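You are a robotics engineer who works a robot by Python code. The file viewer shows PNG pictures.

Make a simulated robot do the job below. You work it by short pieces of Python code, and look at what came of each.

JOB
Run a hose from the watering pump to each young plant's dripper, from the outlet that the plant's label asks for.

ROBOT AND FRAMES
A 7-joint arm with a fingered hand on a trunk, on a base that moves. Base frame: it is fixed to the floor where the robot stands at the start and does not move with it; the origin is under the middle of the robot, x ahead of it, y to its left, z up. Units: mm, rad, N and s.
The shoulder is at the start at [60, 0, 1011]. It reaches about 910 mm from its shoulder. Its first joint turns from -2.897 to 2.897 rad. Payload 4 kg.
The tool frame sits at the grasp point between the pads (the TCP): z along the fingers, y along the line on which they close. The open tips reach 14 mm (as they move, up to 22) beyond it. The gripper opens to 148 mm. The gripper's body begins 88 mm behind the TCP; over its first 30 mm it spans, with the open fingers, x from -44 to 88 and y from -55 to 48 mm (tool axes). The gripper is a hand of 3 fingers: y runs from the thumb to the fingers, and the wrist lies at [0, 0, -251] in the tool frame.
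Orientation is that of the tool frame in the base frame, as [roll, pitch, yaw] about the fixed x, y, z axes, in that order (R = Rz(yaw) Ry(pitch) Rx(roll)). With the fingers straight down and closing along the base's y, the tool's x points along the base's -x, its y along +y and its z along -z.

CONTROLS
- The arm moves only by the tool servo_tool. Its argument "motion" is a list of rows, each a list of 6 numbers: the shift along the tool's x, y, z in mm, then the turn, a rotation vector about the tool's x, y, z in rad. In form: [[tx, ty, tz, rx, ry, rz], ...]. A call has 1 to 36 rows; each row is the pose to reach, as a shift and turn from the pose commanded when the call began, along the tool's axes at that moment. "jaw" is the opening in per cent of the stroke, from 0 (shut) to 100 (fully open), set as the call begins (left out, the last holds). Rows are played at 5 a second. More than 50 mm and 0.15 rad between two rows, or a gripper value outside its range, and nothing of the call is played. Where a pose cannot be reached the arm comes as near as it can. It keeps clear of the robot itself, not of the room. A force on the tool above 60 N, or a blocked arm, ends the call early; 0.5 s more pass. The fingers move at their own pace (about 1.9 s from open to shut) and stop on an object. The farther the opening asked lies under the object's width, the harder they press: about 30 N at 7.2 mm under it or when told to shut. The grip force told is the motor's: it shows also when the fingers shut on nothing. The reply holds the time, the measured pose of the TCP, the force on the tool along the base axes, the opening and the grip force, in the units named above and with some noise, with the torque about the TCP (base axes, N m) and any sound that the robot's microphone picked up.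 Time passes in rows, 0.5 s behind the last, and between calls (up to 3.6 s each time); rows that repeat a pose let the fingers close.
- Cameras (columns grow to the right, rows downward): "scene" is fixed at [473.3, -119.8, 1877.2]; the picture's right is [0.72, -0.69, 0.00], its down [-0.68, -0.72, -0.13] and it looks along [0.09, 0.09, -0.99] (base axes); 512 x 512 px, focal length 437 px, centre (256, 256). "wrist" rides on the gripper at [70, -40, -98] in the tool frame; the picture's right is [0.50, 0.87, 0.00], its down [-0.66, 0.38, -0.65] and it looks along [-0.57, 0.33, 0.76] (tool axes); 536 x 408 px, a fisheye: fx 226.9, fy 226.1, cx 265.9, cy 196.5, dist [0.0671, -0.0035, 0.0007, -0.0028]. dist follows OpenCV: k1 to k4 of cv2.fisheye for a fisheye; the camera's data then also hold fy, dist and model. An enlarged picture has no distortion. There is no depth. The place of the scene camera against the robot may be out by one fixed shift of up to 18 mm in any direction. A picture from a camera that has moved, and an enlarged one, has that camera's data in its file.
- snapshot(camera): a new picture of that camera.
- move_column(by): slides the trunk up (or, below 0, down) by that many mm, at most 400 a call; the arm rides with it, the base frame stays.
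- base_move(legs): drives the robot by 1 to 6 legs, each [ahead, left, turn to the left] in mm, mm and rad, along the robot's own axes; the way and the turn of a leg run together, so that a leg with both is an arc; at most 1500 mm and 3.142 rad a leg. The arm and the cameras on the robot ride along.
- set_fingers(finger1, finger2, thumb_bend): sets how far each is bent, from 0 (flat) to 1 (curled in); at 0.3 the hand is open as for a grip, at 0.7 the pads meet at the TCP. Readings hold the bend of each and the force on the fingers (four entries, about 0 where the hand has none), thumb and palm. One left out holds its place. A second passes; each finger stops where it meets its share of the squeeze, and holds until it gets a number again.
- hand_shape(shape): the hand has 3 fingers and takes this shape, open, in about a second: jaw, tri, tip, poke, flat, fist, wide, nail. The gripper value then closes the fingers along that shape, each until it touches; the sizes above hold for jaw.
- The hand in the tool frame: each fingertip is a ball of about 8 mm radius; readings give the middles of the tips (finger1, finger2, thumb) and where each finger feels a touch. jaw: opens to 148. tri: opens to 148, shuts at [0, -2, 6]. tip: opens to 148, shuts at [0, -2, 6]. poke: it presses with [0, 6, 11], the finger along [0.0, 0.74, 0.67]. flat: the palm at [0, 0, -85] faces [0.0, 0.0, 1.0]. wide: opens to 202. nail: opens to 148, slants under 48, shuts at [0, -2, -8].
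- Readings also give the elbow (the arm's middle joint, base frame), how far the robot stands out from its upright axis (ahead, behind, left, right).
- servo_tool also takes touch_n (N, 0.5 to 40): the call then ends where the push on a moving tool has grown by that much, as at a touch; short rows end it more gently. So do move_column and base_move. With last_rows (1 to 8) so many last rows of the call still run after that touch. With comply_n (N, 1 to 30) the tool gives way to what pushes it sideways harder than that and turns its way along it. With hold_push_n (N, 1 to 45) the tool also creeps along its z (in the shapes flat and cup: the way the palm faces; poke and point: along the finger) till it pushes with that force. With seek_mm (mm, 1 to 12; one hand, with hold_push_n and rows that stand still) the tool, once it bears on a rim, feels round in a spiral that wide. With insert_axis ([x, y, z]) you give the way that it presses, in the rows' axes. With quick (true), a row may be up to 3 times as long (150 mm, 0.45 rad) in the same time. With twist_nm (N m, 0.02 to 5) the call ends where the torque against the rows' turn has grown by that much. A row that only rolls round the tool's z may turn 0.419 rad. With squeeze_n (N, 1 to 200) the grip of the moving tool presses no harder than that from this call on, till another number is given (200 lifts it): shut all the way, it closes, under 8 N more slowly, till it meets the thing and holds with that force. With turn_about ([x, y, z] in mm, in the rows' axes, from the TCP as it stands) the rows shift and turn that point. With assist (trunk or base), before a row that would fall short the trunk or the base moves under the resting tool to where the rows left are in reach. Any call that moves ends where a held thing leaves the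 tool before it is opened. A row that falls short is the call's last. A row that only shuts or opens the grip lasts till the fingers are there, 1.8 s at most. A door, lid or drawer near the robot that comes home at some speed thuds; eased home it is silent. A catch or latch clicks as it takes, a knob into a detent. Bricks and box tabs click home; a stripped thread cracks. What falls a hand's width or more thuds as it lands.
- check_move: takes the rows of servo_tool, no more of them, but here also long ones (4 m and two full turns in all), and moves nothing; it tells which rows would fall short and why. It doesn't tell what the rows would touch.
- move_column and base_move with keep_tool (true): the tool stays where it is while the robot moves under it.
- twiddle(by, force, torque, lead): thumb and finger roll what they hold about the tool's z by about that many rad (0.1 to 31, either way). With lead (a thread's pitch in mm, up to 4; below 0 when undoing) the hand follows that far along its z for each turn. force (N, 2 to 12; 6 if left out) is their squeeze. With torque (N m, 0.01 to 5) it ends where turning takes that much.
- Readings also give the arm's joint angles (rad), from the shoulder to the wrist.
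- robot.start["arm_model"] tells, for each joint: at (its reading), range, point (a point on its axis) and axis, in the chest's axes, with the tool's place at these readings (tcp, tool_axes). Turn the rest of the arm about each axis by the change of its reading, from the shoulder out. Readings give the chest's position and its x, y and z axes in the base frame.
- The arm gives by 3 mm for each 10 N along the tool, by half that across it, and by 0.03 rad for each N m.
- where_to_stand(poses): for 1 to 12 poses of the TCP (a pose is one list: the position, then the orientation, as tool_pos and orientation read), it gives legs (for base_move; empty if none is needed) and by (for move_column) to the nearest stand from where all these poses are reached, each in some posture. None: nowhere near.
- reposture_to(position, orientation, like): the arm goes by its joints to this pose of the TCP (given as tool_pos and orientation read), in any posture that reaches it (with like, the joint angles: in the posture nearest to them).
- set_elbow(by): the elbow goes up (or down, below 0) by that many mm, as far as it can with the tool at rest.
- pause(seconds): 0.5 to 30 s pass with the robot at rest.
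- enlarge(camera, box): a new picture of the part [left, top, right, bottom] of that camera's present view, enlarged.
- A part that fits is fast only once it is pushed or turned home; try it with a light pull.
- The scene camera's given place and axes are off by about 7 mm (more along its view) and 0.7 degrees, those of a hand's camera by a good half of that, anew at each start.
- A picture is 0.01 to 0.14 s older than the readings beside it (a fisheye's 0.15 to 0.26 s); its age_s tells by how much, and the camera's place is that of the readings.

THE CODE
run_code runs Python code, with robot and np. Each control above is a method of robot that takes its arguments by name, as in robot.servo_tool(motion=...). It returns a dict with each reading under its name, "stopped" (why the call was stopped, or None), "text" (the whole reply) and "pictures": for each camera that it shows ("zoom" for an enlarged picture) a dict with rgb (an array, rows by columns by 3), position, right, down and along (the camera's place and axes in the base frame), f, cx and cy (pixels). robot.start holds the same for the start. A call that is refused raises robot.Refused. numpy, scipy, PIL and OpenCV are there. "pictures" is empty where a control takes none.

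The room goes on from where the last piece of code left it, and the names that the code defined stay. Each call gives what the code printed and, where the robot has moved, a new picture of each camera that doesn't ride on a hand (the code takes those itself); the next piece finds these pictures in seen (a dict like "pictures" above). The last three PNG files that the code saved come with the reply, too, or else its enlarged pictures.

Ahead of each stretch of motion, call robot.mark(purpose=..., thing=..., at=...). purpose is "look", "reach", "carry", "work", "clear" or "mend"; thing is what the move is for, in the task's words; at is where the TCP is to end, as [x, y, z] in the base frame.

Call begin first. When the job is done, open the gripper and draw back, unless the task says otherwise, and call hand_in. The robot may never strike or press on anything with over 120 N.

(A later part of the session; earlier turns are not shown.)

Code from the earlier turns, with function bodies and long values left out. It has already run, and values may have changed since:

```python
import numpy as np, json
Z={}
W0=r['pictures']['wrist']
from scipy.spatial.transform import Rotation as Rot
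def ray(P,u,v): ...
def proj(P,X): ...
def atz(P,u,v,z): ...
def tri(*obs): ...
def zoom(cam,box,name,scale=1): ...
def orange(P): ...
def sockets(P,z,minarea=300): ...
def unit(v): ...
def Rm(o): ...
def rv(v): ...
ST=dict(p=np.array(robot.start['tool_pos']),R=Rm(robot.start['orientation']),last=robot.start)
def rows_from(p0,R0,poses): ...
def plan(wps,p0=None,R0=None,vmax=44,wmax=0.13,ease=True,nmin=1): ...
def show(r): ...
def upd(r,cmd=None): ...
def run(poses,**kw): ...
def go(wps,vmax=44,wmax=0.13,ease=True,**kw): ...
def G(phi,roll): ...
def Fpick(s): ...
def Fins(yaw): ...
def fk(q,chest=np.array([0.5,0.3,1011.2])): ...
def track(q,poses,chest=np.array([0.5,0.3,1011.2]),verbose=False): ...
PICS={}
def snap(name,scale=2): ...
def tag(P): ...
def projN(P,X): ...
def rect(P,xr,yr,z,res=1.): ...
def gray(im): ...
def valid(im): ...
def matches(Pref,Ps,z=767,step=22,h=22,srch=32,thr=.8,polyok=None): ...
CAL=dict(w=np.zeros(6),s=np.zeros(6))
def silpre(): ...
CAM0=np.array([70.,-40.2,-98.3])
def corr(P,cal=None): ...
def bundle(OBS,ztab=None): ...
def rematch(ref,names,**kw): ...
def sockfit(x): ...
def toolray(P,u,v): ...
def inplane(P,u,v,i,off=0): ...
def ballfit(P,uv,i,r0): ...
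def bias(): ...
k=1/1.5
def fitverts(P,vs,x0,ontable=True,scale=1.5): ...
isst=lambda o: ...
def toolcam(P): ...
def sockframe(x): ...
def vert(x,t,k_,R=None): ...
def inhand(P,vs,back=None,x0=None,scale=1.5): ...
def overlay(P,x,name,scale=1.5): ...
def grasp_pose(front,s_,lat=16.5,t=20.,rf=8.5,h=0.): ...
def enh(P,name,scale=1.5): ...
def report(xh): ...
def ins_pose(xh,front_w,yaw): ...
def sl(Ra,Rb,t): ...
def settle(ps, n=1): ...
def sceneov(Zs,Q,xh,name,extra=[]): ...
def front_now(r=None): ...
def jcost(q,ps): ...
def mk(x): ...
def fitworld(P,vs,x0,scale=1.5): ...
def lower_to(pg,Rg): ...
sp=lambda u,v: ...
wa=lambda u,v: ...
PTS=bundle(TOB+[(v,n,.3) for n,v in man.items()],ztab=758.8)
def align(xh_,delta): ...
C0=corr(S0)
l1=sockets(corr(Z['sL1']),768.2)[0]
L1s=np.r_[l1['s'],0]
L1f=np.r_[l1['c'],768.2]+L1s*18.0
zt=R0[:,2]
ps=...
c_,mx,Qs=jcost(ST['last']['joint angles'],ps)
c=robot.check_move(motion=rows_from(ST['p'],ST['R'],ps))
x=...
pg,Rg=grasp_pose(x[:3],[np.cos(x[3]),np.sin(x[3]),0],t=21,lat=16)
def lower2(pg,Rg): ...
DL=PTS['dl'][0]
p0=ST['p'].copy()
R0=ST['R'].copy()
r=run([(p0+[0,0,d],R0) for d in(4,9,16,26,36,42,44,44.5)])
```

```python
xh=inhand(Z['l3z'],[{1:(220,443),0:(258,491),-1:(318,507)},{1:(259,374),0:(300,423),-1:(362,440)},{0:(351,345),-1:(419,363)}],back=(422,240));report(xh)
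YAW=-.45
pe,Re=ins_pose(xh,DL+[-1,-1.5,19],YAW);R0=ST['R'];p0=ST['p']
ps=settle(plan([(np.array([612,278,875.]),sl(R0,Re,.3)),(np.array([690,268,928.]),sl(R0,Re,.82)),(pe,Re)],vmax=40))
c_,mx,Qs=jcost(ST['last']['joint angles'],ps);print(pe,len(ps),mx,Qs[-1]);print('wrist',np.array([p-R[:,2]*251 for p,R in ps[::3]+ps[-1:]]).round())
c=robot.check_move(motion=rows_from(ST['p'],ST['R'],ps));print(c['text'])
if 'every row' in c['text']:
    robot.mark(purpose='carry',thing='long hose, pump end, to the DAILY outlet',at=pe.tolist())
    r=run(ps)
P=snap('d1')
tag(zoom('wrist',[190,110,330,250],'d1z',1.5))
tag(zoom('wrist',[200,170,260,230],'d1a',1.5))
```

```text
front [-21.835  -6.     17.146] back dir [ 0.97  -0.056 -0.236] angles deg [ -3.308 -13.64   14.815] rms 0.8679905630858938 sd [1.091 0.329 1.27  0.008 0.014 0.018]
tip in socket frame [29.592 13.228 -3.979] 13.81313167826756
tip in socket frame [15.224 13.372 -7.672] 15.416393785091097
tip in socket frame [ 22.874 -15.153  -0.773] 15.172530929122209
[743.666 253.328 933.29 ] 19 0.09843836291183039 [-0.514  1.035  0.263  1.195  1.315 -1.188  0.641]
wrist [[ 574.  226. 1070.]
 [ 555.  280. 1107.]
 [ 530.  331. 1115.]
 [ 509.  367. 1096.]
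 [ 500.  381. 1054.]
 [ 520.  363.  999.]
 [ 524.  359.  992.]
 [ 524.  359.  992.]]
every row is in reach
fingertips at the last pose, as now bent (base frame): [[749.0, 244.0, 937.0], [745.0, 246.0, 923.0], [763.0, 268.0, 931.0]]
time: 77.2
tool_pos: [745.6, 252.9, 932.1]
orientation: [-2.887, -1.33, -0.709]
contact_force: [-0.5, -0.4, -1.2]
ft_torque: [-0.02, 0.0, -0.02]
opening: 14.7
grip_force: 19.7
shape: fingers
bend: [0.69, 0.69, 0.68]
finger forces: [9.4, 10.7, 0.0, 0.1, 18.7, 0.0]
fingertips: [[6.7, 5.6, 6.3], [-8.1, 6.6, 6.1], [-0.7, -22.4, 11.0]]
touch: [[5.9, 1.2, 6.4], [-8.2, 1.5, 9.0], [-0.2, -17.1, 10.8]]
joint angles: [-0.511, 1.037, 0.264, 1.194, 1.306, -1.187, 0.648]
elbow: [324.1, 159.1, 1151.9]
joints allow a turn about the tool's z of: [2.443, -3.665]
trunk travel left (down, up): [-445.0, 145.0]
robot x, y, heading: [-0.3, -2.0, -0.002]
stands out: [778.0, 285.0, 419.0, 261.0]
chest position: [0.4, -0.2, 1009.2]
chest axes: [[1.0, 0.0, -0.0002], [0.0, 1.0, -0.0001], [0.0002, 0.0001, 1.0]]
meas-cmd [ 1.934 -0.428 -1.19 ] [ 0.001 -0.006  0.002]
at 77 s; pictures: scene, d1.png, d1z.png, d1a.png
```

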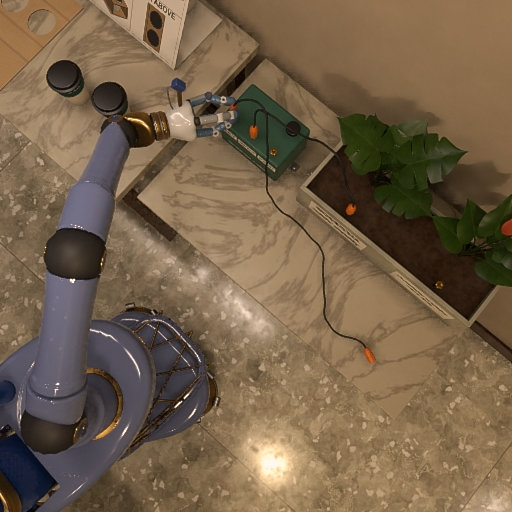

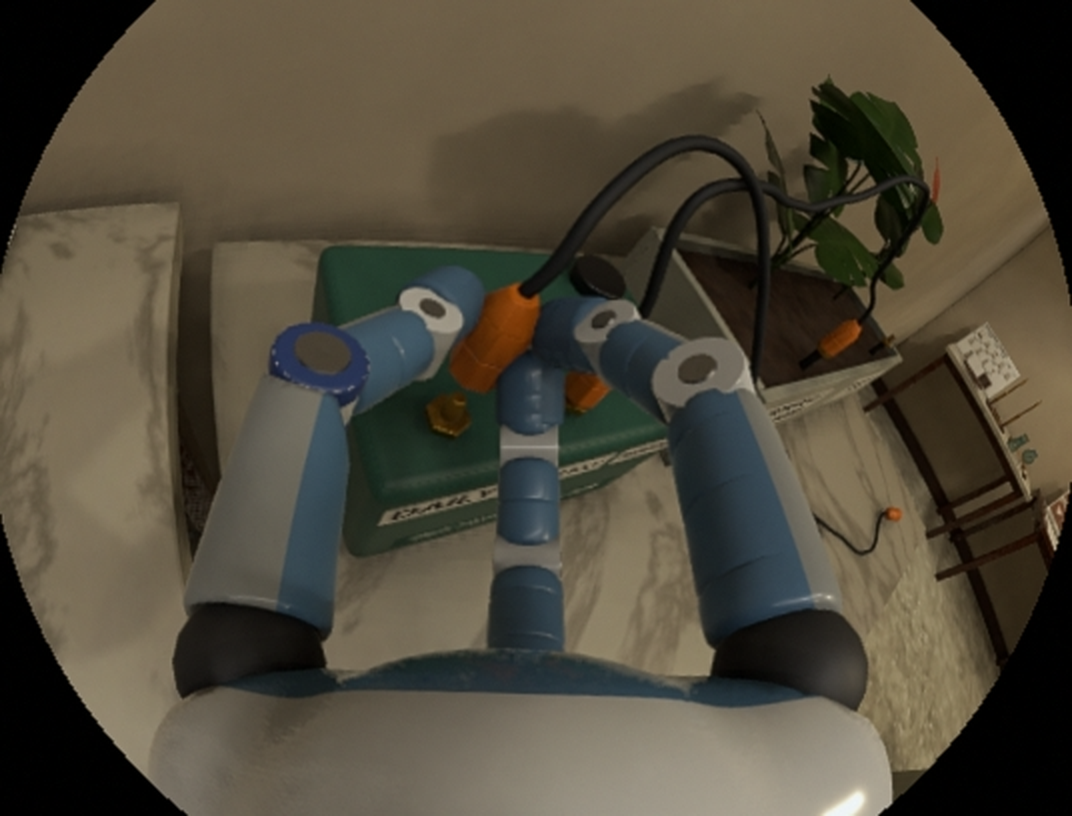

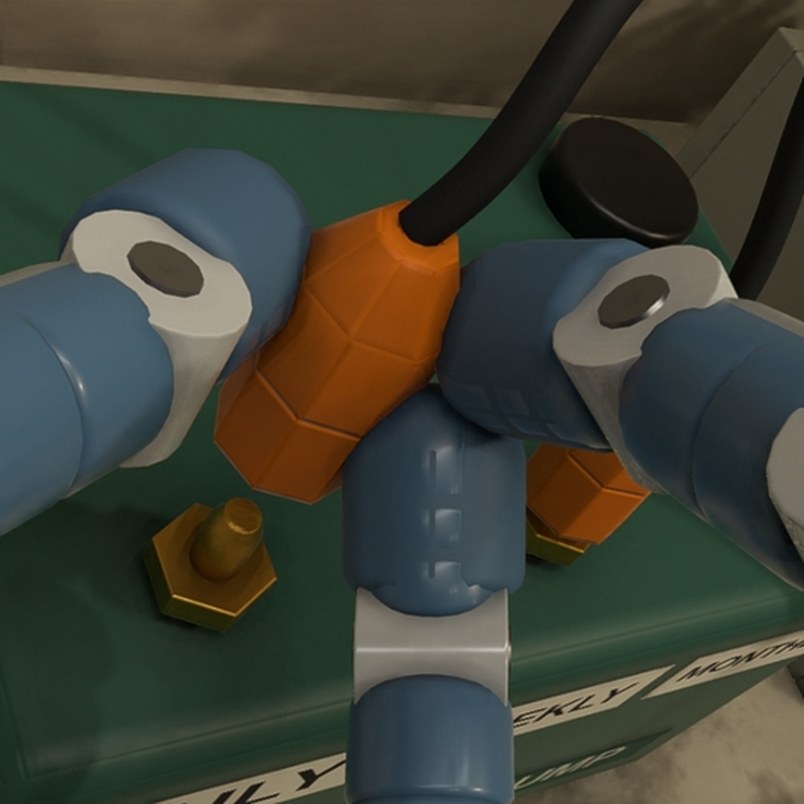

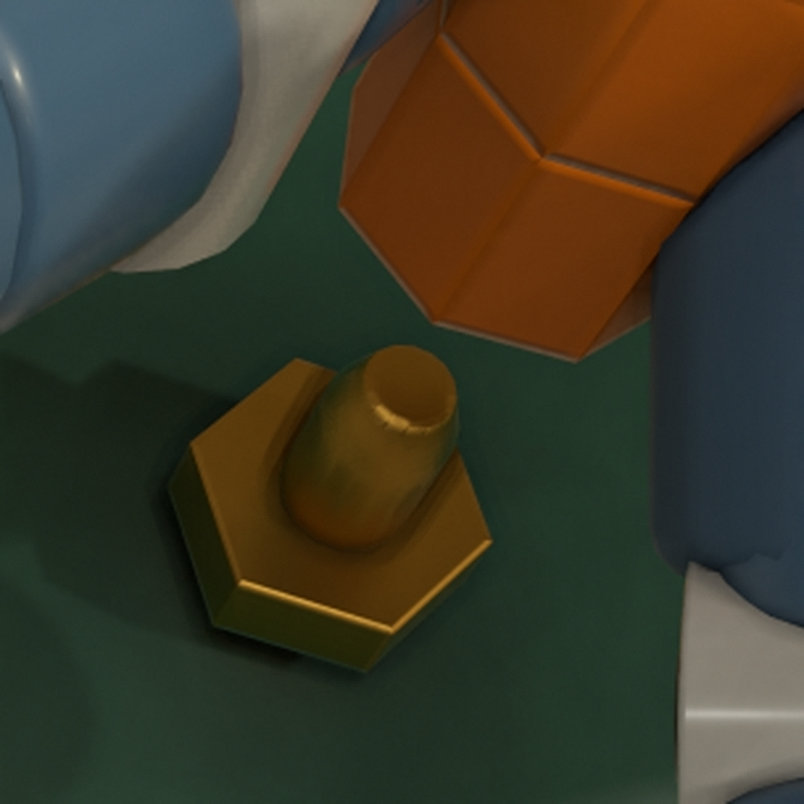

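```python
def deeper(xh_,d=2.2):
    C=CAM0+CAL['w'][:3];x=xh_.copy();x[:3]+=unit(x[:3]-C)*d;return x
xr=inhand(Z['d1z'],[{1:(214,440),0:(252,488),-1:(312,504)},{1:(256,370),0:(297,420),-1:(361,437)},{1:(304,292),0:(350,342),-1:(419,363)}],back=(422,236))
xh=deeper(xr)
Q=corr(Z['d1z']);fw=Q['pt']+Q['Rt']@xh[:3];print('front raw',Q['pt']+Q['Rt']@xr[:3],'corr',fw,Q['Rt']@sockframe(xh)[0])
Qa=corr(Z['d1a']);hz=877.0
tipw=atz(Qa,410*k,387*k,hz+12.4);hexw=atz(Qa,344.9*k,494.8*k,hz);print('tip',tipw,'hex',hexw,PTS['dlhex'][0])
offs=[atz(Qa,u*k,v*k,hz)-hexw for u,v in[(191,446),(239,581),(391,630),(491,541)]];print(np.linalg.norm(offs,axis=1))
zoom('scene',[200,75,270,145],'sd1',1.5)
print(sceneov(Z['sd1'],Q,xh,'ov',[PTS['dlhex'][0]]))
```

```text
front [-21.385  -6.949  16.774] back dir [ 0.97  -0.036 -0.24 ] angles deg [ -2.1   -13.898  13.66 ] rms 0.9681824745612917 sd [1.027 0.319 1.239 0.006 0.012 0.019]
front raw [759.466 254.982 907.749] corr [760.575 254.079 906.077] [-0.019 -0.017  1.   ]
tip [759.056 254.463 889.4  ] hex [759.148 254.263 877.   ] [758.836 256.549 876.713]
[9.091 8.814 8.732 8.914]
(173, 181)
at 77 s; pictures: sd1.png, ov.png
```

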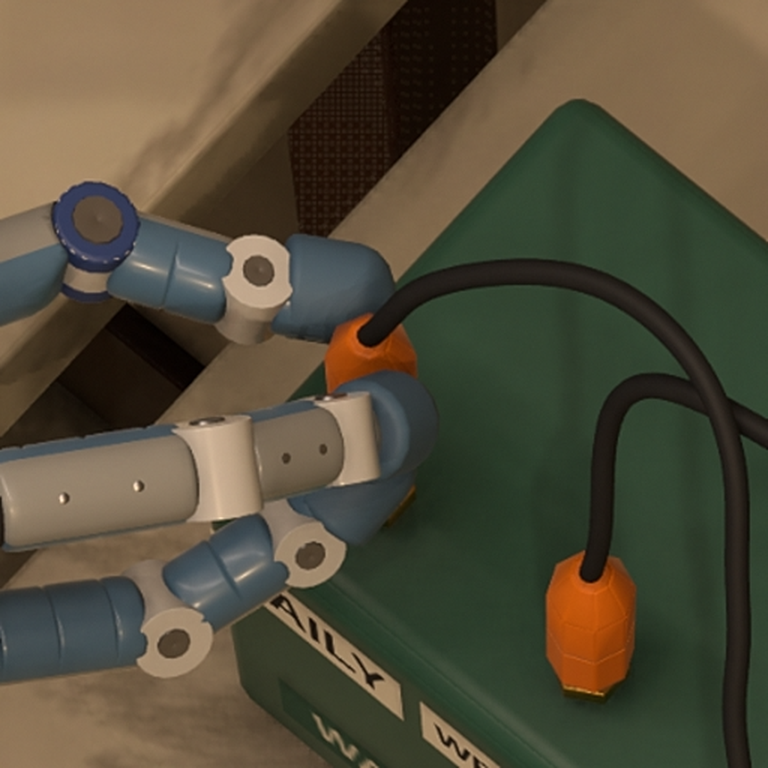

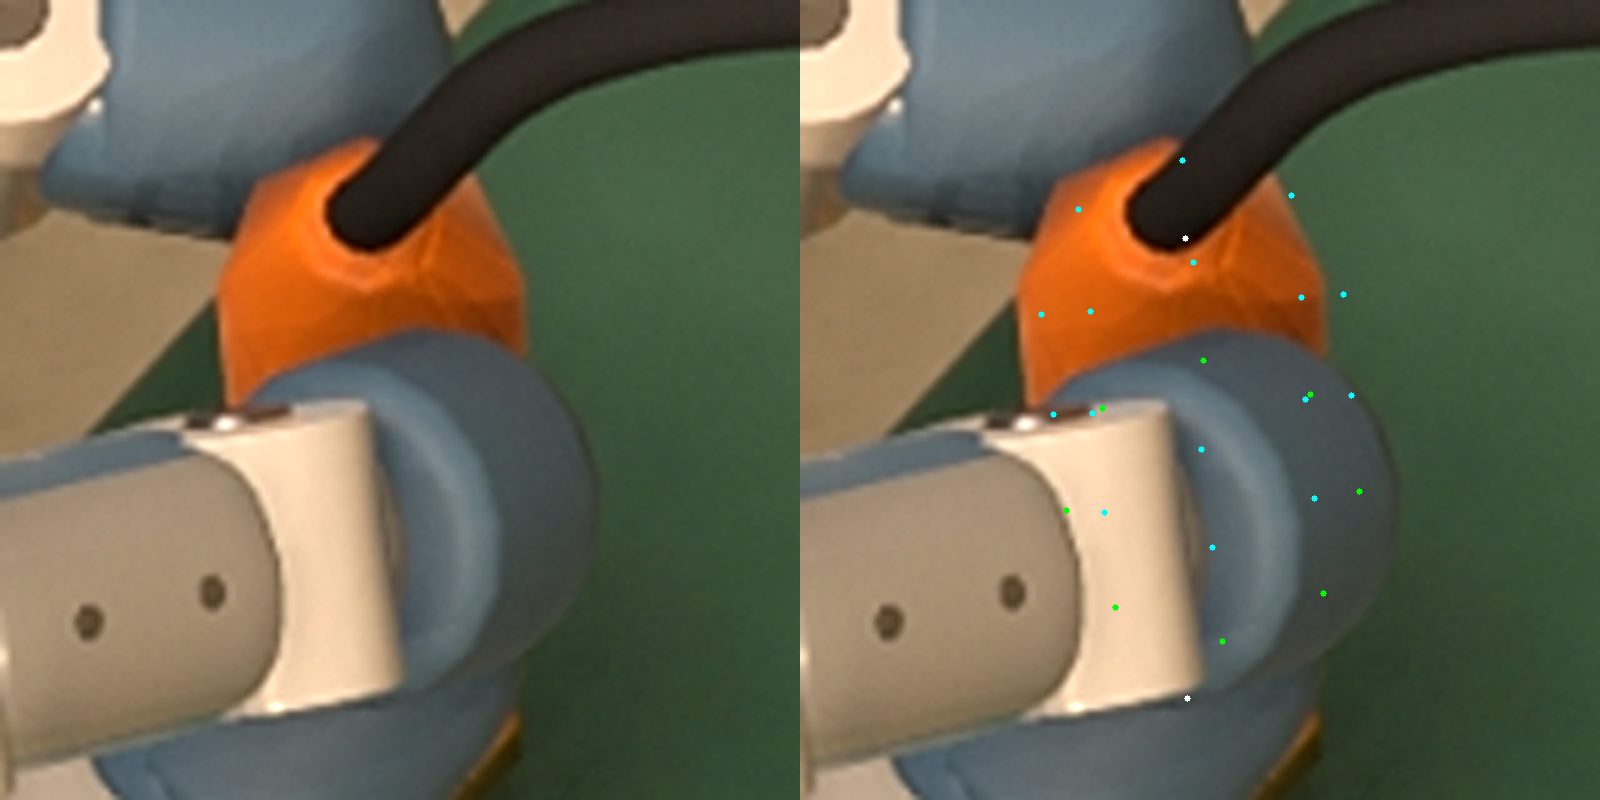

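```python
pa,Ra=align(xh,[-1.7,.4,-13.5])
r=run(settle(plan([(pa,Ra)],vmax=8,wmax=.05)));print(front_now())
P=snap('d2')
tag(zoom('wrist',[200,165,260,225],'d2a',1.5))
zoom('scene',[200,75,270,145],'sd2',1.5)
Q=corr(Z['d2a']);xc=xh.copy();fz=(Q['pt']+Q['Rt']@xh[:3])[2];xc[:3]=Q['Rt'].T@(np.r_[PTS['dlhex'][0][:2],fz]-Q['pt'])
print(sceneov(Z['sd2'],Q,xc,'ov'))
```

```text
time: 78.7
tool_pos: [744.8, 253.2, 919.3]
orientation: [-3.011, -1.326, -0.589]
contact_force: [-0.5, -0.4, 0.0]
ft_torque: [0.0, -0.01, -0.01]
opening: 14.7
grip_force: 18.5
shape: fingers
bend: [0.69, 0.69, 0.68]
finger forces: [9.4, 10.7, 0.1, 0.1, 18.7, 0.0]
fingertips: [[6.7, 5.6, 6.3], [-8.1, 6.6, 6.1], [-0.7, -22.4, 11.0]]
touch: [[6.0, 1.6, 7.4], [-8.3, 0.8, 8.8], [0.3, -17.0, 10.9]]
joint angles: [-0.515, 1.059, 0.264, 1.183, 1.311, -1.19, 0.628]
elbow: [325.2, 161.8, 1144.8]
joints allow a turn about the tool's z of: [2.443, -3.665]
trunk travel left (down, up): [-445.0, 145.0]
robot x, y, heading: [-0.3, -2.0, -0.002]
stands out: [776.0, 285.0, 422.0, 261.0]
chest position: [0.4, -0.2, 1009.2]
chest axes: [[1.0, 0.0, -0.0002], [0.0, 1.0, -0.0001], [0.0002, 0.0001, 1.0]]
meas-cmd [ 2.328 -0.993 -0.795] [-0.002 -0.004  0.002]
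[759.291 254.211 893.065]
(166, 197)
at 79 s; pictures: scene, d2a.png, sd2.png, ov.png
```

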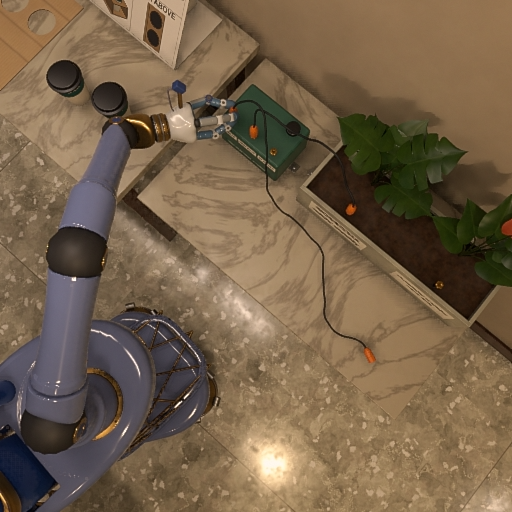

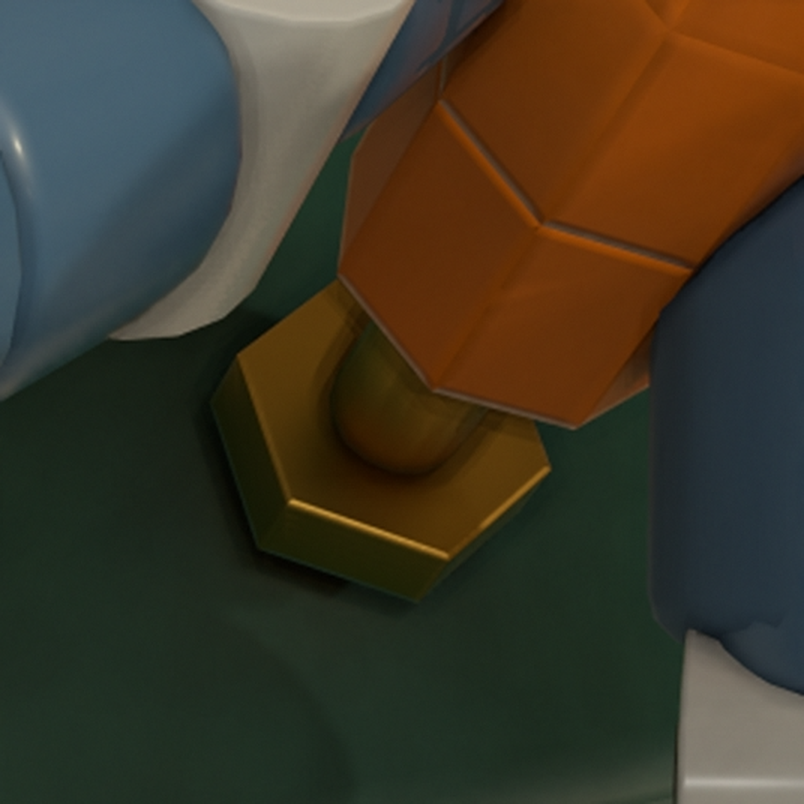

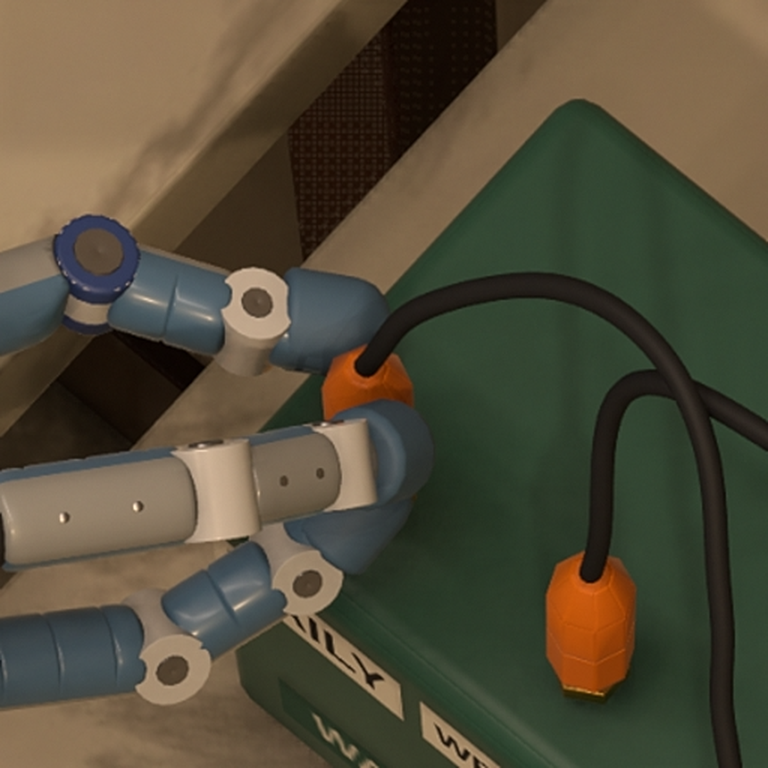

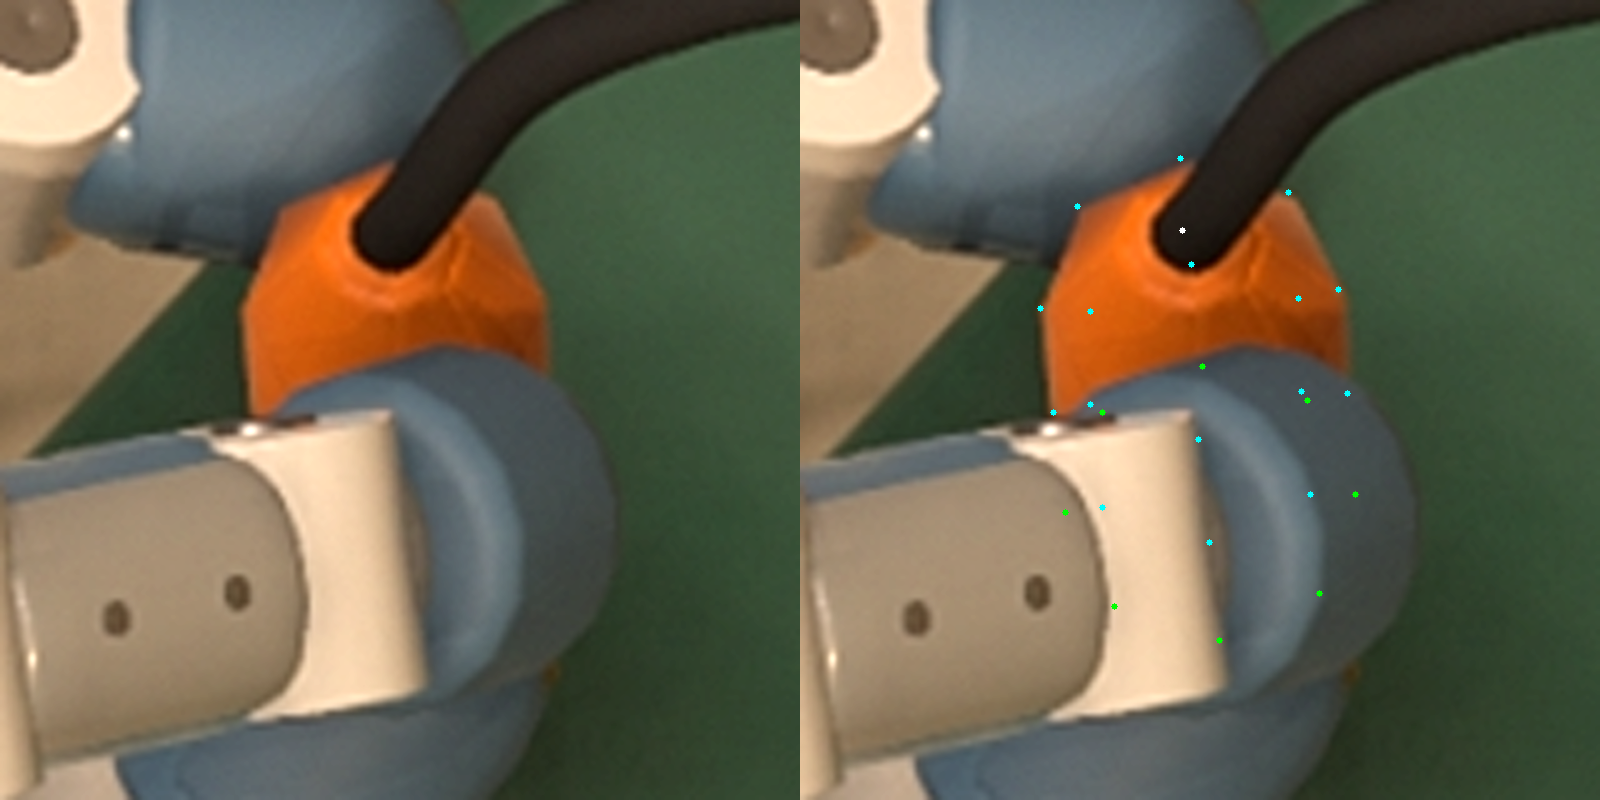

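```python
p0=ST['p'].copy();R0=ST['R'].copy();sh=np.array([0,.6,0])
robot.mark(purpose='work',thing='push the socket onto the DAILY outlet',at=(np.array(ST['last']['tool_pos'])+[0,0,-17]).tolist())
r=run([(p0+sh-[0,0,d],R0) for d in(2,4,6.5,9.5,12.5,15.5,18.5,21,23.5,25.5,27)],touch_n=19);print(front_now())
P=snap('d3')
tag(zoom('wrist',[190,110,330,250],'d3z',1.5))
```

```text
time: 81.2
tool_pos: [742.5, 254.5, 899.6]
orientation: [-2.958, -1.338, -0.641]
contact_force: [2.0, 0.9, 16.4]
ft_torque: [0.12, -0.25, -0.02]
opening: 14.8
grip_force: 19.8
shape: fingers
bend: [0.68, 0.7, 0.68]
finger forces: [9.8, 10.1, 0.0, 0.0, 19.5, 0.0]
fingertips: [[7.9, 5.5, 7.4], [-7.3, 5.6, 5.9], [0.0, -22.9, 11.9]]
touch: [[7.9, 0.8, 8.4], [-6.7, 1.0, 10.7], [0.1, -18.9, 11.1]]
joint angles: [-0.524, 1.105, 0.251, 1.169, 1.285, -1.197, 0.677]
elbow: [329.6, 167.3, 1127.6]
joints allow a turn about the tool's z of: [2.443, -3.665]
trunk travel left (down, up): [-445.0, 145.0]
robot x, y, heading: [-0.3, -2.0, -0.002]
stands out: [776.0, 285.0, 423.0, 261.0]
chest position: [-0.3, -0.2, 1009.1]
chest axes: [[1.0, 0.0, 0.0011], [0.0, 1.0, 0.0003], [-0.0011, -0.0003, 1.0]]
heard: snap
meas-cmd [ 0.028 -0.293  6.505] [ 0.001 -0.022  0.001]
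[757.436 255.59  873.619]
at 81 s; pictures: scene, d3.png, d3z.png
```

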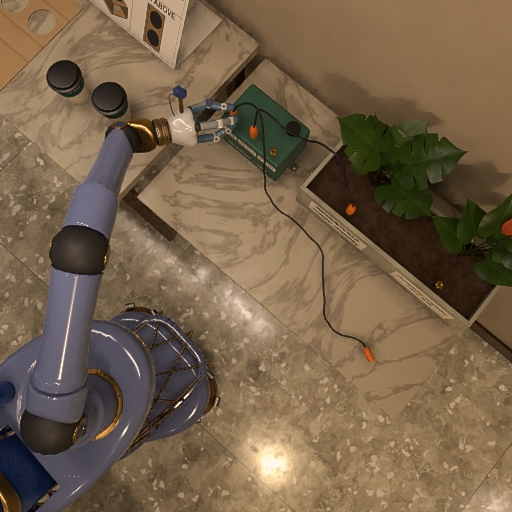

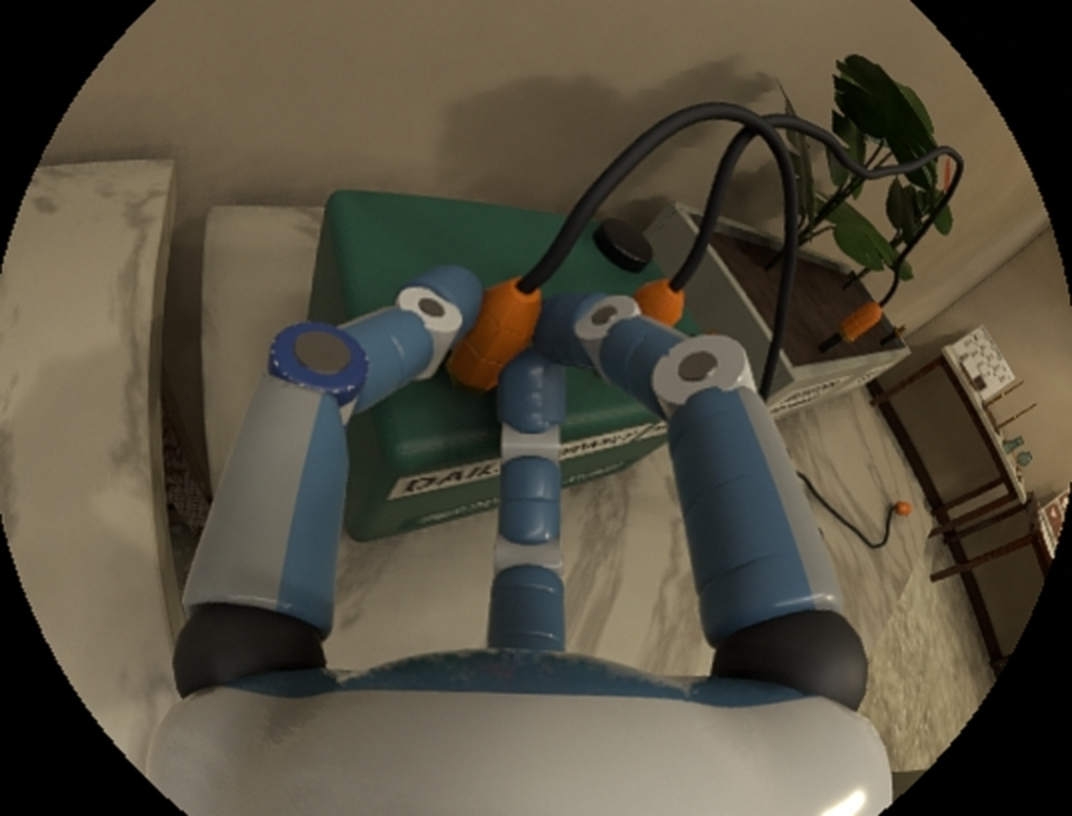

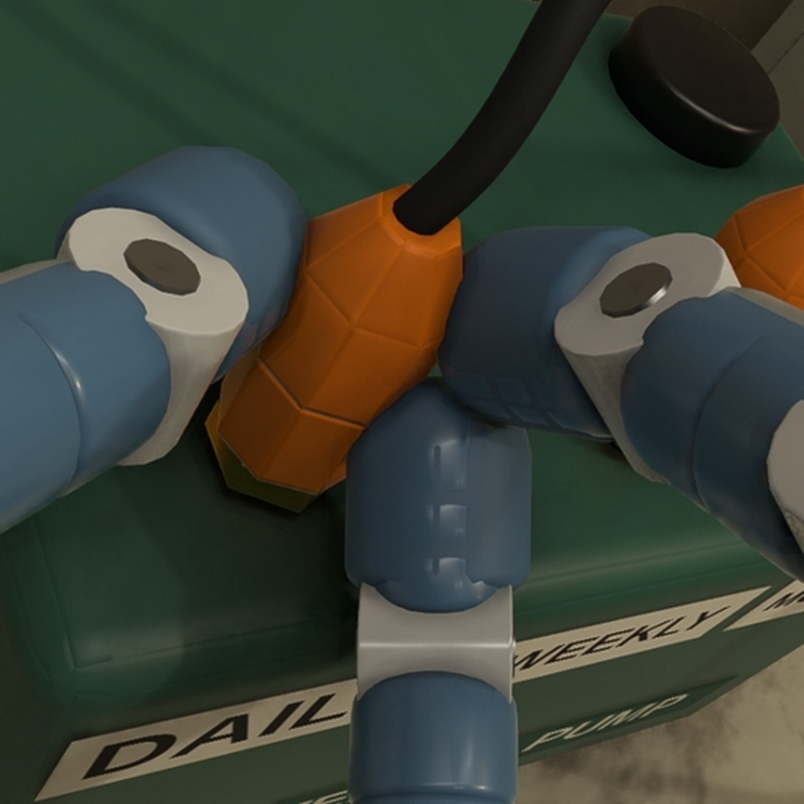

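```python
p0=ST['p'].copy();R0=ST['R'].copy()
r=run([(p0+[0,0,d],R0) for d in(4,9,12.5,14.5)])
pullok=r['contact_force'][2]<-2.5
print('pull',r['contact_force'])
tag(zoom('wrist',[190,110,330,250],'d4z',1.5))
if pullok:
    p0=ST['p'].copy();zt=R0[:,2];yt=R0[:,1]
    w2=p0-zt*38+yt*6+[0,0,4]
    robot.mark(purpose='clear',thing='socket on the DAILY outlet',at=w2.tolist())
    r=robot.set_fingers(thumb_bend=.55);upd(r);print(r['tool_pos'],r['contact_force'],r['fingertips'])
    r=run([(p0-zt*2+yt*4+[0,0,1],R0),(p0-zt*14+yt*6+[0,0,3],R0),(w2,R0)])
    P=snap('d5')
zoom('scene',[335,320,405,390],'sL2',1.5)
print(sockets(corr(Z['sL2']),768.2))
```

```text
time: 82.4
tool_pos: [743.4, 254.7, 902.9]
orientation: [-3.021, -1.322, -0.577]
contact_force: [0.2, -2.1, -6.5]
ft_torque: [-0.04, 0.11, -0.03]
opening: 14.7
grip_force: 17.7
shape: fingers
bend: [0.69, 0.69, 0.68]
finger forces: [9.4, 9.5, 0.0, 0.0, 17.4, 0.0]
fingertips: [[6.7, 6.0, 7.5], [-9.1, 5.5, 6.1], [0.0, -22.9, 11.9]]
touch: [[6.0, 0.8, 7.1], [-9.3, 1.2, 10.3], [0.1, -17.9, 10.6]]
joint angles: [-0.52, 1.087, 0.258, 1.176, 1.302, -1.19, 0.648]
elbow: [327.9, 164.5, 1134.8]
joints allow a turn about the tool's z of: [2.443, -3.665]
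trunk travel left (down, up): [-445.0, 145.0]
robot x, y, heading: [-0.3, -2.0, -0.002]
stands out: [776.0, 285.0, 423.0, 261.0]
chest position: [-0.1, -0.8, 1009.8]
chest axes: [[1.0, 0.0, -0.0007], [0.0, 1.0, -0.0002], [0.0007, 0.0002, 1.0]]
meas-cmd [ 0.928 -0.093 -4.695] [-0.002  0.     0.004]
pull [0.2, -2.1, -6.5]
meas-cmd [ 0.728 -1.893 -0.495] [-0.004 -0.007 -0.   ]
[743.2, 252.9, 907.1] [-2.2, -3.4, 0.0] [[7.7, 1.8, 6.3], [-5.9, 3.9, 5.2], [-0.5, -47.6, 9.3]]
time: 84.4
tool_pos: [738.6, 251.9, 909.0]
orientation: [-3.013, -1.327, -0.589]
contact_force: [-1.0, -0.2, 0.0]
ft_torque: [0.03, 0.0, -0.01]
opening: 27.5
grip_force: 0.0
shape: fingers
bend: [0.7, 0.7, 0.55]
finger forces: [0.0, 0.0, 0.0, 0.0, 0.0, 0.0]
fingertips: [[6.9, 4.6, 6.4], [-8.2, 4.3, 5.9], [0.4, -38.4, 7.0]]
joint angles: [-0.518, 1.066, 0.258, 1.203, 1.3, -1.196, 0.658]
elbow: [325.4, 160.9, 1141.8]
joints allow a turn about the tool's z of: [2.443, -3.665]
trunk travel left (down, up): [-445.0, 145.0]
robot x, y, heading: [-0.2, -1.9, -0.002]
stands out: [775.0, 285.0, 421.0, 261.0]
chest position: [0.4, -0.5, 1009.5]
chest axes: [[1.0, 0.0001, 0.0], [-0.0001, 1.0, -0.0002], [0.0, 0.0002, 1.0]]
stopped in row 3: the held thing left the tool; the commanded pose is now the measured one
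meas-cmd [0. 0. 0.] [0. 0. 0.]
[{'c': array([ 610.963, -380.017]), 's': array([-0.297, -0.955]), 't': (np.float64(-20.128653779097906), np.float64(18.19344726213611)), 'w': (np.float64(-9.460871245991664), np.float64(9.466390356943212))}]
at 84 s; pictures: scene, d4z.png, d5.png, sL2.png
```

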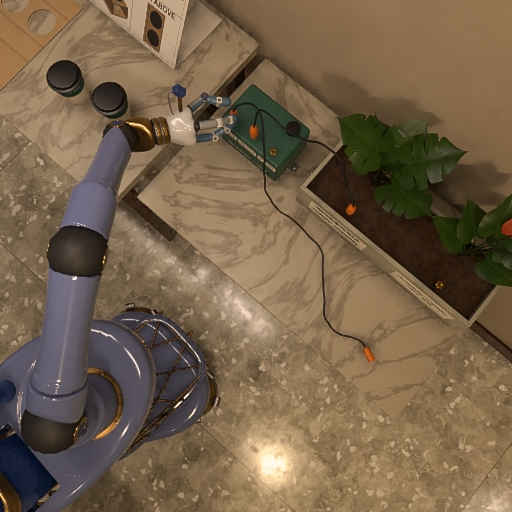

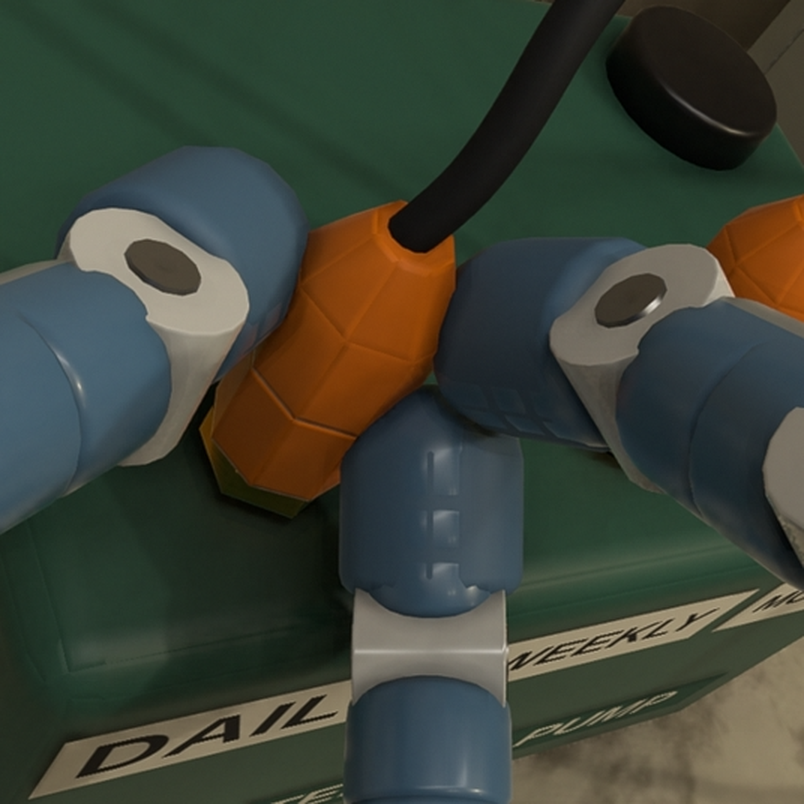

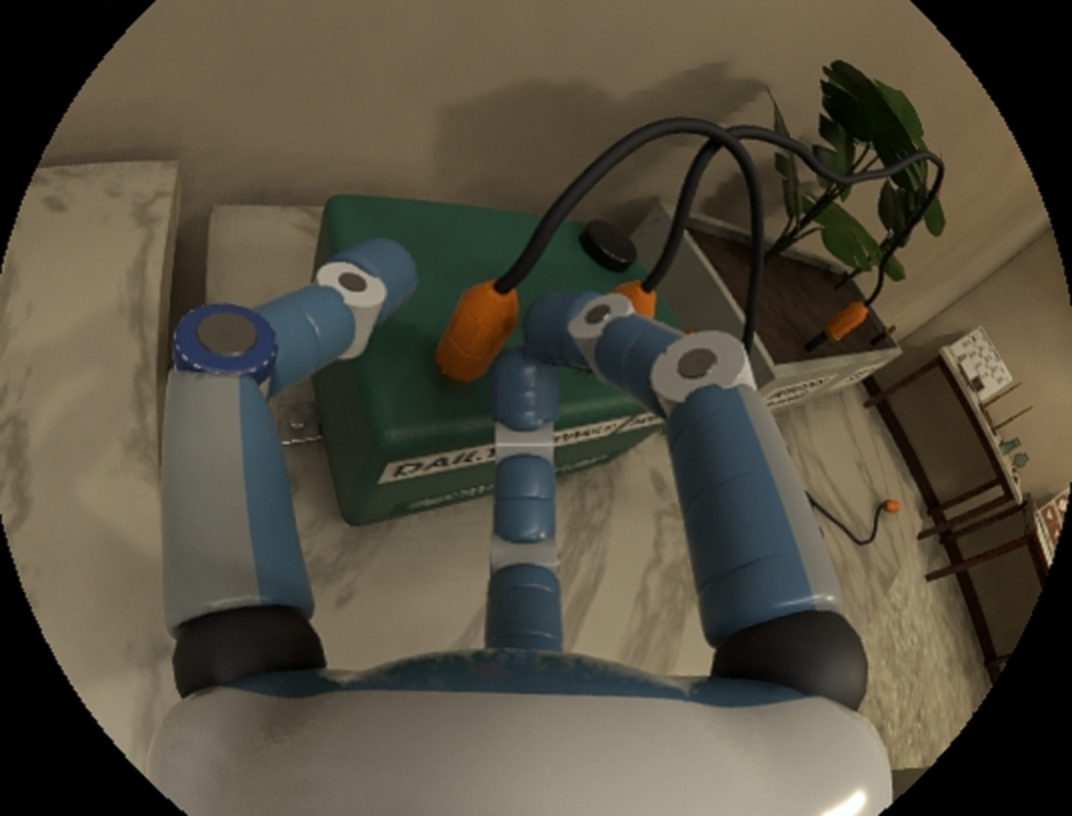

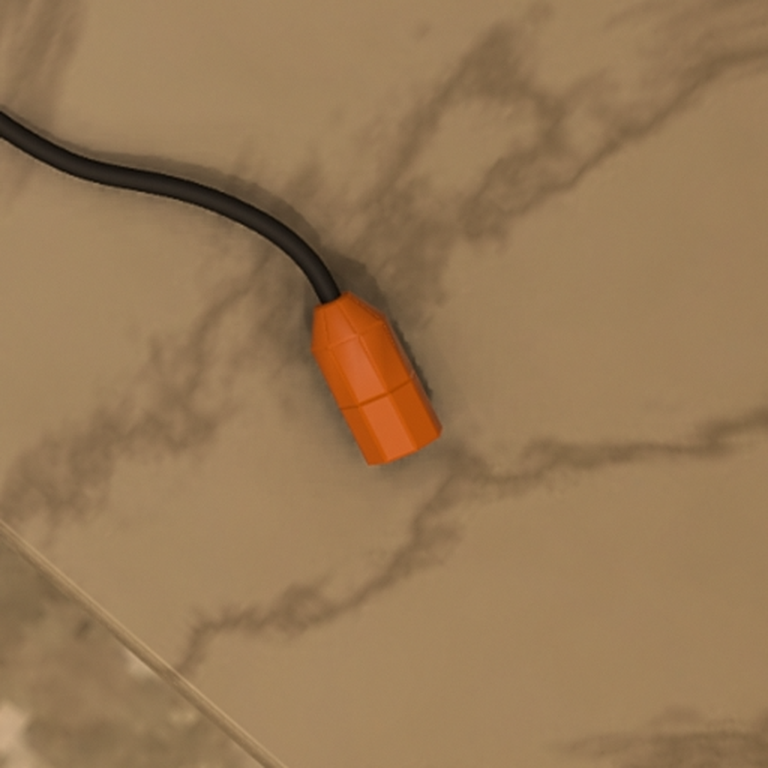

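```python
l2=sockets(corr(Z['sL2']),768.2)[0]
L2s=np.r_[l2['s'],0];L2f=np.r_[l2['c'],768.2]+L2s*17.5
pg,Rg=grasp_pose(L2f,L2s,lat=17.5,t=21)
FL=PTS['fl'][0]
pe,Re=ins_pose(xh,FL+[0,0,17],0.1)
eul=lambda R:Rot.from_matrix(R).as_euler('xyz').tolist()
w=robot.where_to_stand(poses=[pg.tolist()+eul(Rg),(pg+[0,0,60]).tolist()+eul(Rg),pe.tolist()+eul(Re)]);print(w['text'])
print('wrist dist',np.linalg.norm(pg-Rg[:,2]*251-[60,0,1010]),np.linalg.norm(pe-Re[:,2]*251-[60,0,1010]))
Q=corr(PICS['h1'])
for uv in[(145,30),(150,110),(160,180),(90,240),(20,300),(200,410),(380,530)]:print('floor',uv,atz(Q,uv[0]/2,uv[1]/2,0).round())
Q=corr(W0)
for uv in[(383,175),(640,277),(688,277)]:print('leg foot',atz(Q,uv[0]/2,uv[1]/2,0).round())
for uv in[(215,390),(200,350),(160,312),(130,305)]:print('base',atz(C0,*uv,60).round(),atz(C0,*uv,300).round())
```

```text
legs: [[150.0, -75.0, 0.0]]
by: 0.0
wrist dist 673.7936911836086 637.1723213745406
floor (145, 30) [-551. -820.    0.]
floor (150, 110) [ -506. -1065.     0.]
floor (160, 180) [ -457. -1314.     0.]
floor (90, 240) [ -952. -1931.     0.]
floor (20, 300) [-2173. -3353.    -0.]
floor (200, 410) [ -335. -3016.     0.]
floor (380, 530) [ 1088. -3418.     0.]
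leg foot [ 600. -469.    0.]
leg foot [514. 269.   0.]
leg foot [438. 387.   0.]
base [ 154. -221.   60.] [ 196. -207.  300.]
base [217. -63.  60.] [251. -70. 300.]
base [202. 162.  60.] [237. 126. 300.]
base [131. 269.  60.] [176. 218. 300.]
at 84 s; pictures: scene
```

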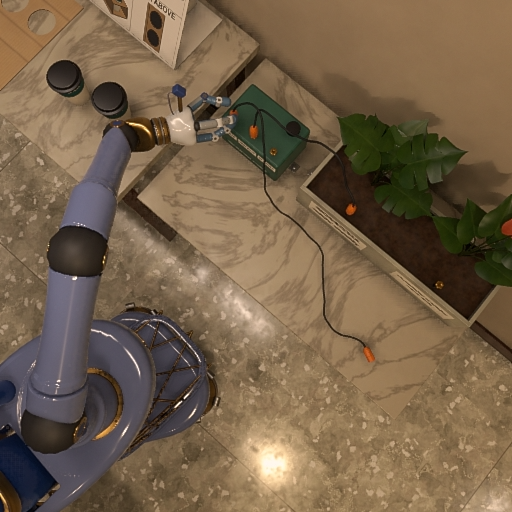

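```python
BS=np.array([60.,-130,0]);CH2=np.array([0.5,0.3,1009.5])+BS
p0=ST['p'].copy();R0=ST['R'].copy();zt=R0[:,2];pm=pg-BS+[0,0,70]
def mk(x):
    return plan([(p0-zt*55,R0),(np.array([615,190,940.])+[0,0,x[6]*100],rv(x[:3])@sl(R0,Rg,.25)),(np.array([580,-20,930.])+[0,0,x[7]*100],rv(x[3:6])@sl(R0,Rg,.62)),(pm,Rg)])
def later(q):
    a=plan([(pg,Rg)],pm+BS,Rg)+plan([(pg+[0,0,45],Rg),(np.array([660,-370,890.]),sl(Rg,Re,.42)),(np.array([760,-360,935.]),sl(Rg,Re,.88)),(pe,Re)],pg,Rg)
    return [(p-BS,R) for p,R in a]
LT=later(None)
q=np.array(ST['last']['joint angles']);rng=np.random.default_rng(1)
def cost(x):
    ps=mk(x)
    if len(ps)>34:return 1e3,None,None
    c_,mx,Qs=jcost(q,ps+LT);return c_+.05*len(ps)+x[6]**2+x[7]**2,mx,(Qs,len(ps))
cands=[np.zeros(8)]+[np.r_[rng.normal(size=6)*.4,0,0] for i in range(24)]
res=sorted([(cost(x)[0],i) for i,x in enumerate(cands)]);print(res[:6],cost(cands[0])[:2])
bx=cands[res[0][1]];bc=res[0][0]
for it in range(60):
    x=bx+rng.normal(size=8)*.1;c_=cost(x)[0]
    if c_<bc:bc,bx=c_,x
c_,mx,(Qs,n)=cost(bx);print(bx,c_,mx,n);print(Qs.round(2))
```

```text
[(np.float64(2.418041060880973), 11), (np.float64(2.6984741400716397), 12), (np.float64(2.727741002405529), 1), (np.float64(2.7741376102053383), 15), (np.float64(2.7796563384274), 9), (np.float64(2.9366499855656825), 7)] (np.float64(3.209851358702995), np.float64(0.41883422237027434))
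[-0.046  0.16  -0.385 -0.351  0.301 -0.282 -0.046 -0.091] 2.3414147222488357 0.20069164923399008 23
[[-0.52  1.07  0.26  1.2   1.3  -1.2   0.66]
 [-0.53  1.05  0.26  1.24  1.31 -1.22  0.67]
 [-0.57  1.01  0.28  1.31  1.33 -1.27  0.7 ]
 [-0.56  0.93  0.32  1.39  1.41 -1.28  0.62]
 [-0.52  0.85  0.37  1.46  1.52 -1.27  0.5 ]
 [-0.46  0.78  0.41  1.51  1.62 -1.25  0.37]
 [-0.39  0.73  0.45  1.55  1.73 -1.24  0.23]
 [-0.33  0.7   0.48  1.55  1.83 -1.25  0.07]
 [-0.25  0.66  0.52  1.6   1.88 -1.21 -0.08]
 [-0.16  0.63  0.55  1.63  1.95 -1.18 -0.25]
 [-0.08  0.6   0.59  1.64  2.01 -1.16 -0.43]
 [ 0.01  0.6   0.63  1.64  2.07 -1.16 -0.61]
 [ 0.09  0.6   0.66  1.63  2.12 -1.18 -0.8 ]
 [ 0.16  0.61  0.69  1.61  2.15 -1.21 -0.98]
 [ 0.23  0.64  0.71  1.58  2.18 -1.26 -1.15]
 [ 0.28  0.67  0.72  1.55  2.19 -1.31 -1.32]
 [ 0.37  0.68  0.75  1.55  2.2  -1.31 -1.49]
 [ 0.48  0.69  0.79  1.56  2.21 -1.28 -1.67]
 [ 0.57  0.72  0.82  1.55  2.21 -1.26 -1.86]
 [ 0.66  0.76  0.85  1.53  2.2  -1.26 -2.05]
 [ 0.73  0.83  0.87  1.48  2.19 -1.27 -2.24]
 [ 0.79  0.9   0.89  1.4   2.16 -1.31 -2.45]
 [ 0.82  0.96  0.89  1.33  2.15 -1.34 -2.6 ]
 [ 0.83  0.99  0.89  1.29  2.14 -1.35 -2.67]
 [ 0.82  1.    0.88  1.3   2.13 -1.34 -2.66]
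 [ 0.82  1.03  0.86  1.32  2.11 -1.3  -2.63]
 [ 0.81  1.07  0.84  1.32  2.09 -1.26 -2.61]
 [ 0.81  1.09  0.83  1.32  2.08 -1.24 -2.6 ]
 [ 0.81  1.07  0.85  1.32  2.09 -1.26 -2.61]
 [ 0.82  1.02  0.87  1.31  2.12 -1.31 -2.64]
 [ 0.9   0.98  0.93  1.35  2.18 -1.25 -2.62]
 [ 0.97  0.95  0.97  1.38  2.24 -1.19 -2.59]
 [ 1.04  0.94  1.02  1.41  2.29 -1.12 -2.56]
 [ 1.11  0.94  1.06  1.45  2.33 -1.04 -2.52]
 [ 1.17  0.94  1.1   1.48  2.37 -0.95 -2.49]
 [ 1.23  0.94  1.13  1.52  2.4  -0.86 -2.45]
 [ 1.28  0.96  1.17  1.56  2.43 -0.76 -2.42]
 [ 1.32  0.97  1.19  1.6   2.46 -0.66 -2.38]
 [ 1.35  1.    1.21  1.63  2.48 -0.55 -2.34]
 [ 1.37  1.02  1.22  1.65  2.49 -0.43 -2.29]
 [ 1.37  1.05  1.21  1.67  2.5  -0.31 -2.25]
 [ 1.36  1.08  1.2   1.68  2.51 -0.18 -2.2 ]
 [ 1.33  1.11  1.18  1.68  2.53 -0.05 -2.16]
 [ 1.28  1.14  1.16  1.65  2.55  0.08 -2.13]
 [ 1.23  1.19  1.15  1.61  2.57  0.16 -2.12]
 [ 1.21  1.2   1.15  1.59  2.58  0.19 -2.12]]
at 84 s; pictures: none, as the robot has not moved
```

```python
ps=mk(bx);print(np.array([np.r_[p,p-R[:,2]*251,p+R@[88,-55,-105]] for p,R in ps[::2]]).round())
c=robot.check_move(motion=rows_from(ST['p'],ST['R'],ps+[LT[4],LT[10],LT[15],LT[-1]]));print(c['text'])
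if 'every row' in c['text']:
    robot.mark(purpose='reach',thing='long hose, dripper end',at=pg.tolist())
    r=run(ps)
    if not r['stopped']:
        b0=bias();r=robot.base_move(legs=[[60,-130,0]]);show(r)
        ST['last']=r;ST['p']=np.array(r['tool_pos'])-b0;ST['R']=Rm(r['orientation'])
P=snap('e1')
```

```text
[[ 728.  259.  912.  509.  366.  972.  679.  341. 1024.]
 [ 673.  272.  926.  462.  381. 1005.  635.  356. 1041.]
 [ 637.  236.  933.  452.  354. 1056.  629.  326. 1049.]
 [ 615.  190.  935.  468.  316. 1095.  638.  285. 1046.]
 [ 603.  146.  934.  480.  263. 1119.  637.  249. 1035.]
 [ 594.   98.  932.  500.  209. 1136.  636.  209. 1019.]
 [ 587.   46.  927.  527.  156. 1145.  633.  166. 1001.]
 [ 581.  -10.  922.  556.  104. 1144.  626.  118.  980.]
 [ 575.  -70.  911.  564.   29. 1142.  604.   62.  970.]
 [ 571. -137.  890.  571.  -56. 1128.  581.   -6.  956.]
 [ 567. -210.  863.  584. -144. 1104.  559.  -83.  938.]
 [ 565. -249.  847.  593. -190. 1089.  550. -126.  927.]]
every row is in reach
fingertips at the last pose, as now bent (base frame): [[759.0, -235.0, 950.0], [756.0, -235.0, 935.0], [755.0, -193.0, 944.0]]
time: 90.1
tool_pos: [566.7, -250.0, 845.1]
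orientation: [-3.107, 0.26, 1.269]
contact_force: [0.1, 0.5, 0.3]
ft_torque: [0.01, 0.03, 0.02]
opening: 25.4
grip_force: 0.1
shape: fingers
bend: [0.7, 0.7, 0.55]
finger forces: [0.1, 0.0, 0.0, 0.0, 0.1, 0.1]
fingertips: [[6.9, 4.6, 6.4], [-7.4, 3.6, 6.3], [0.0, -36.3, 5.9]]
joint angles: [0.759, 0.934, 0.752, 1.279, 2.257, -1.299, -2.723]
elbow: [284.4, -178.2, 1186.7]
joints allow a turn about the tool's z of: [5.934, -0.349]
trunk travel left (down, up): [-445.0, 145.0]
robot x, y, heading: [-0.3, -2.0, -0.002]
stands out: [641.0, 285.0, 318.0, 293.0]
chest position: [0.4, -0.7, 1009.5]
chest axes: [[1.0, 0.0, -0.0001], [0.0, 1.0, 0.0], [0.0001, 0.0, 1.0]]
meas-cmd [ 1.371 -0.838 -1.616] [ 0.002 -0.001  0.   ]
time: 91.7
tool_pos: [628.1, -380.2, 847.1]
orientation: [-3.107, 0.263, 1.271]
contact_force: [-0.1, 0.7, 0.4]
ft_torque: [0.01, 0.02, 0.03]
opening: 25.4
grip_force: 0.0
shape: fingers
bend: [0.7, 0.7, 0.55]
finger forces: [0.1, 0.0, 0.0, 0.0, 0.0, 0.1]
fingertips: [[6.9, 4.6, 6.4], [-7.4, 3.6, 6.3], [0.0, -36.3, 5.9]]
joint angles: [0.759, 0.934, 0.752, 1.279, 2.257, -1.299, -2.723]
elbow: [349.1, -309.3, 1187.0]
trunk travel left (down, up): [-445.0, 145.0]
robot x, y, heading: [57.6, -130.2, 0.004]
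stands out: [641.0, 342.0, 317.0, 304.0]
chest position: [60.0, -132.2, 1009.9]
chest axes: [[1.0, 0.0035, -0.0002], [-0.0035, 1.0, 0.0003], [0.0002, -0.0003, 1.0]]
at 92 s; pictures: scene, e1.png
```

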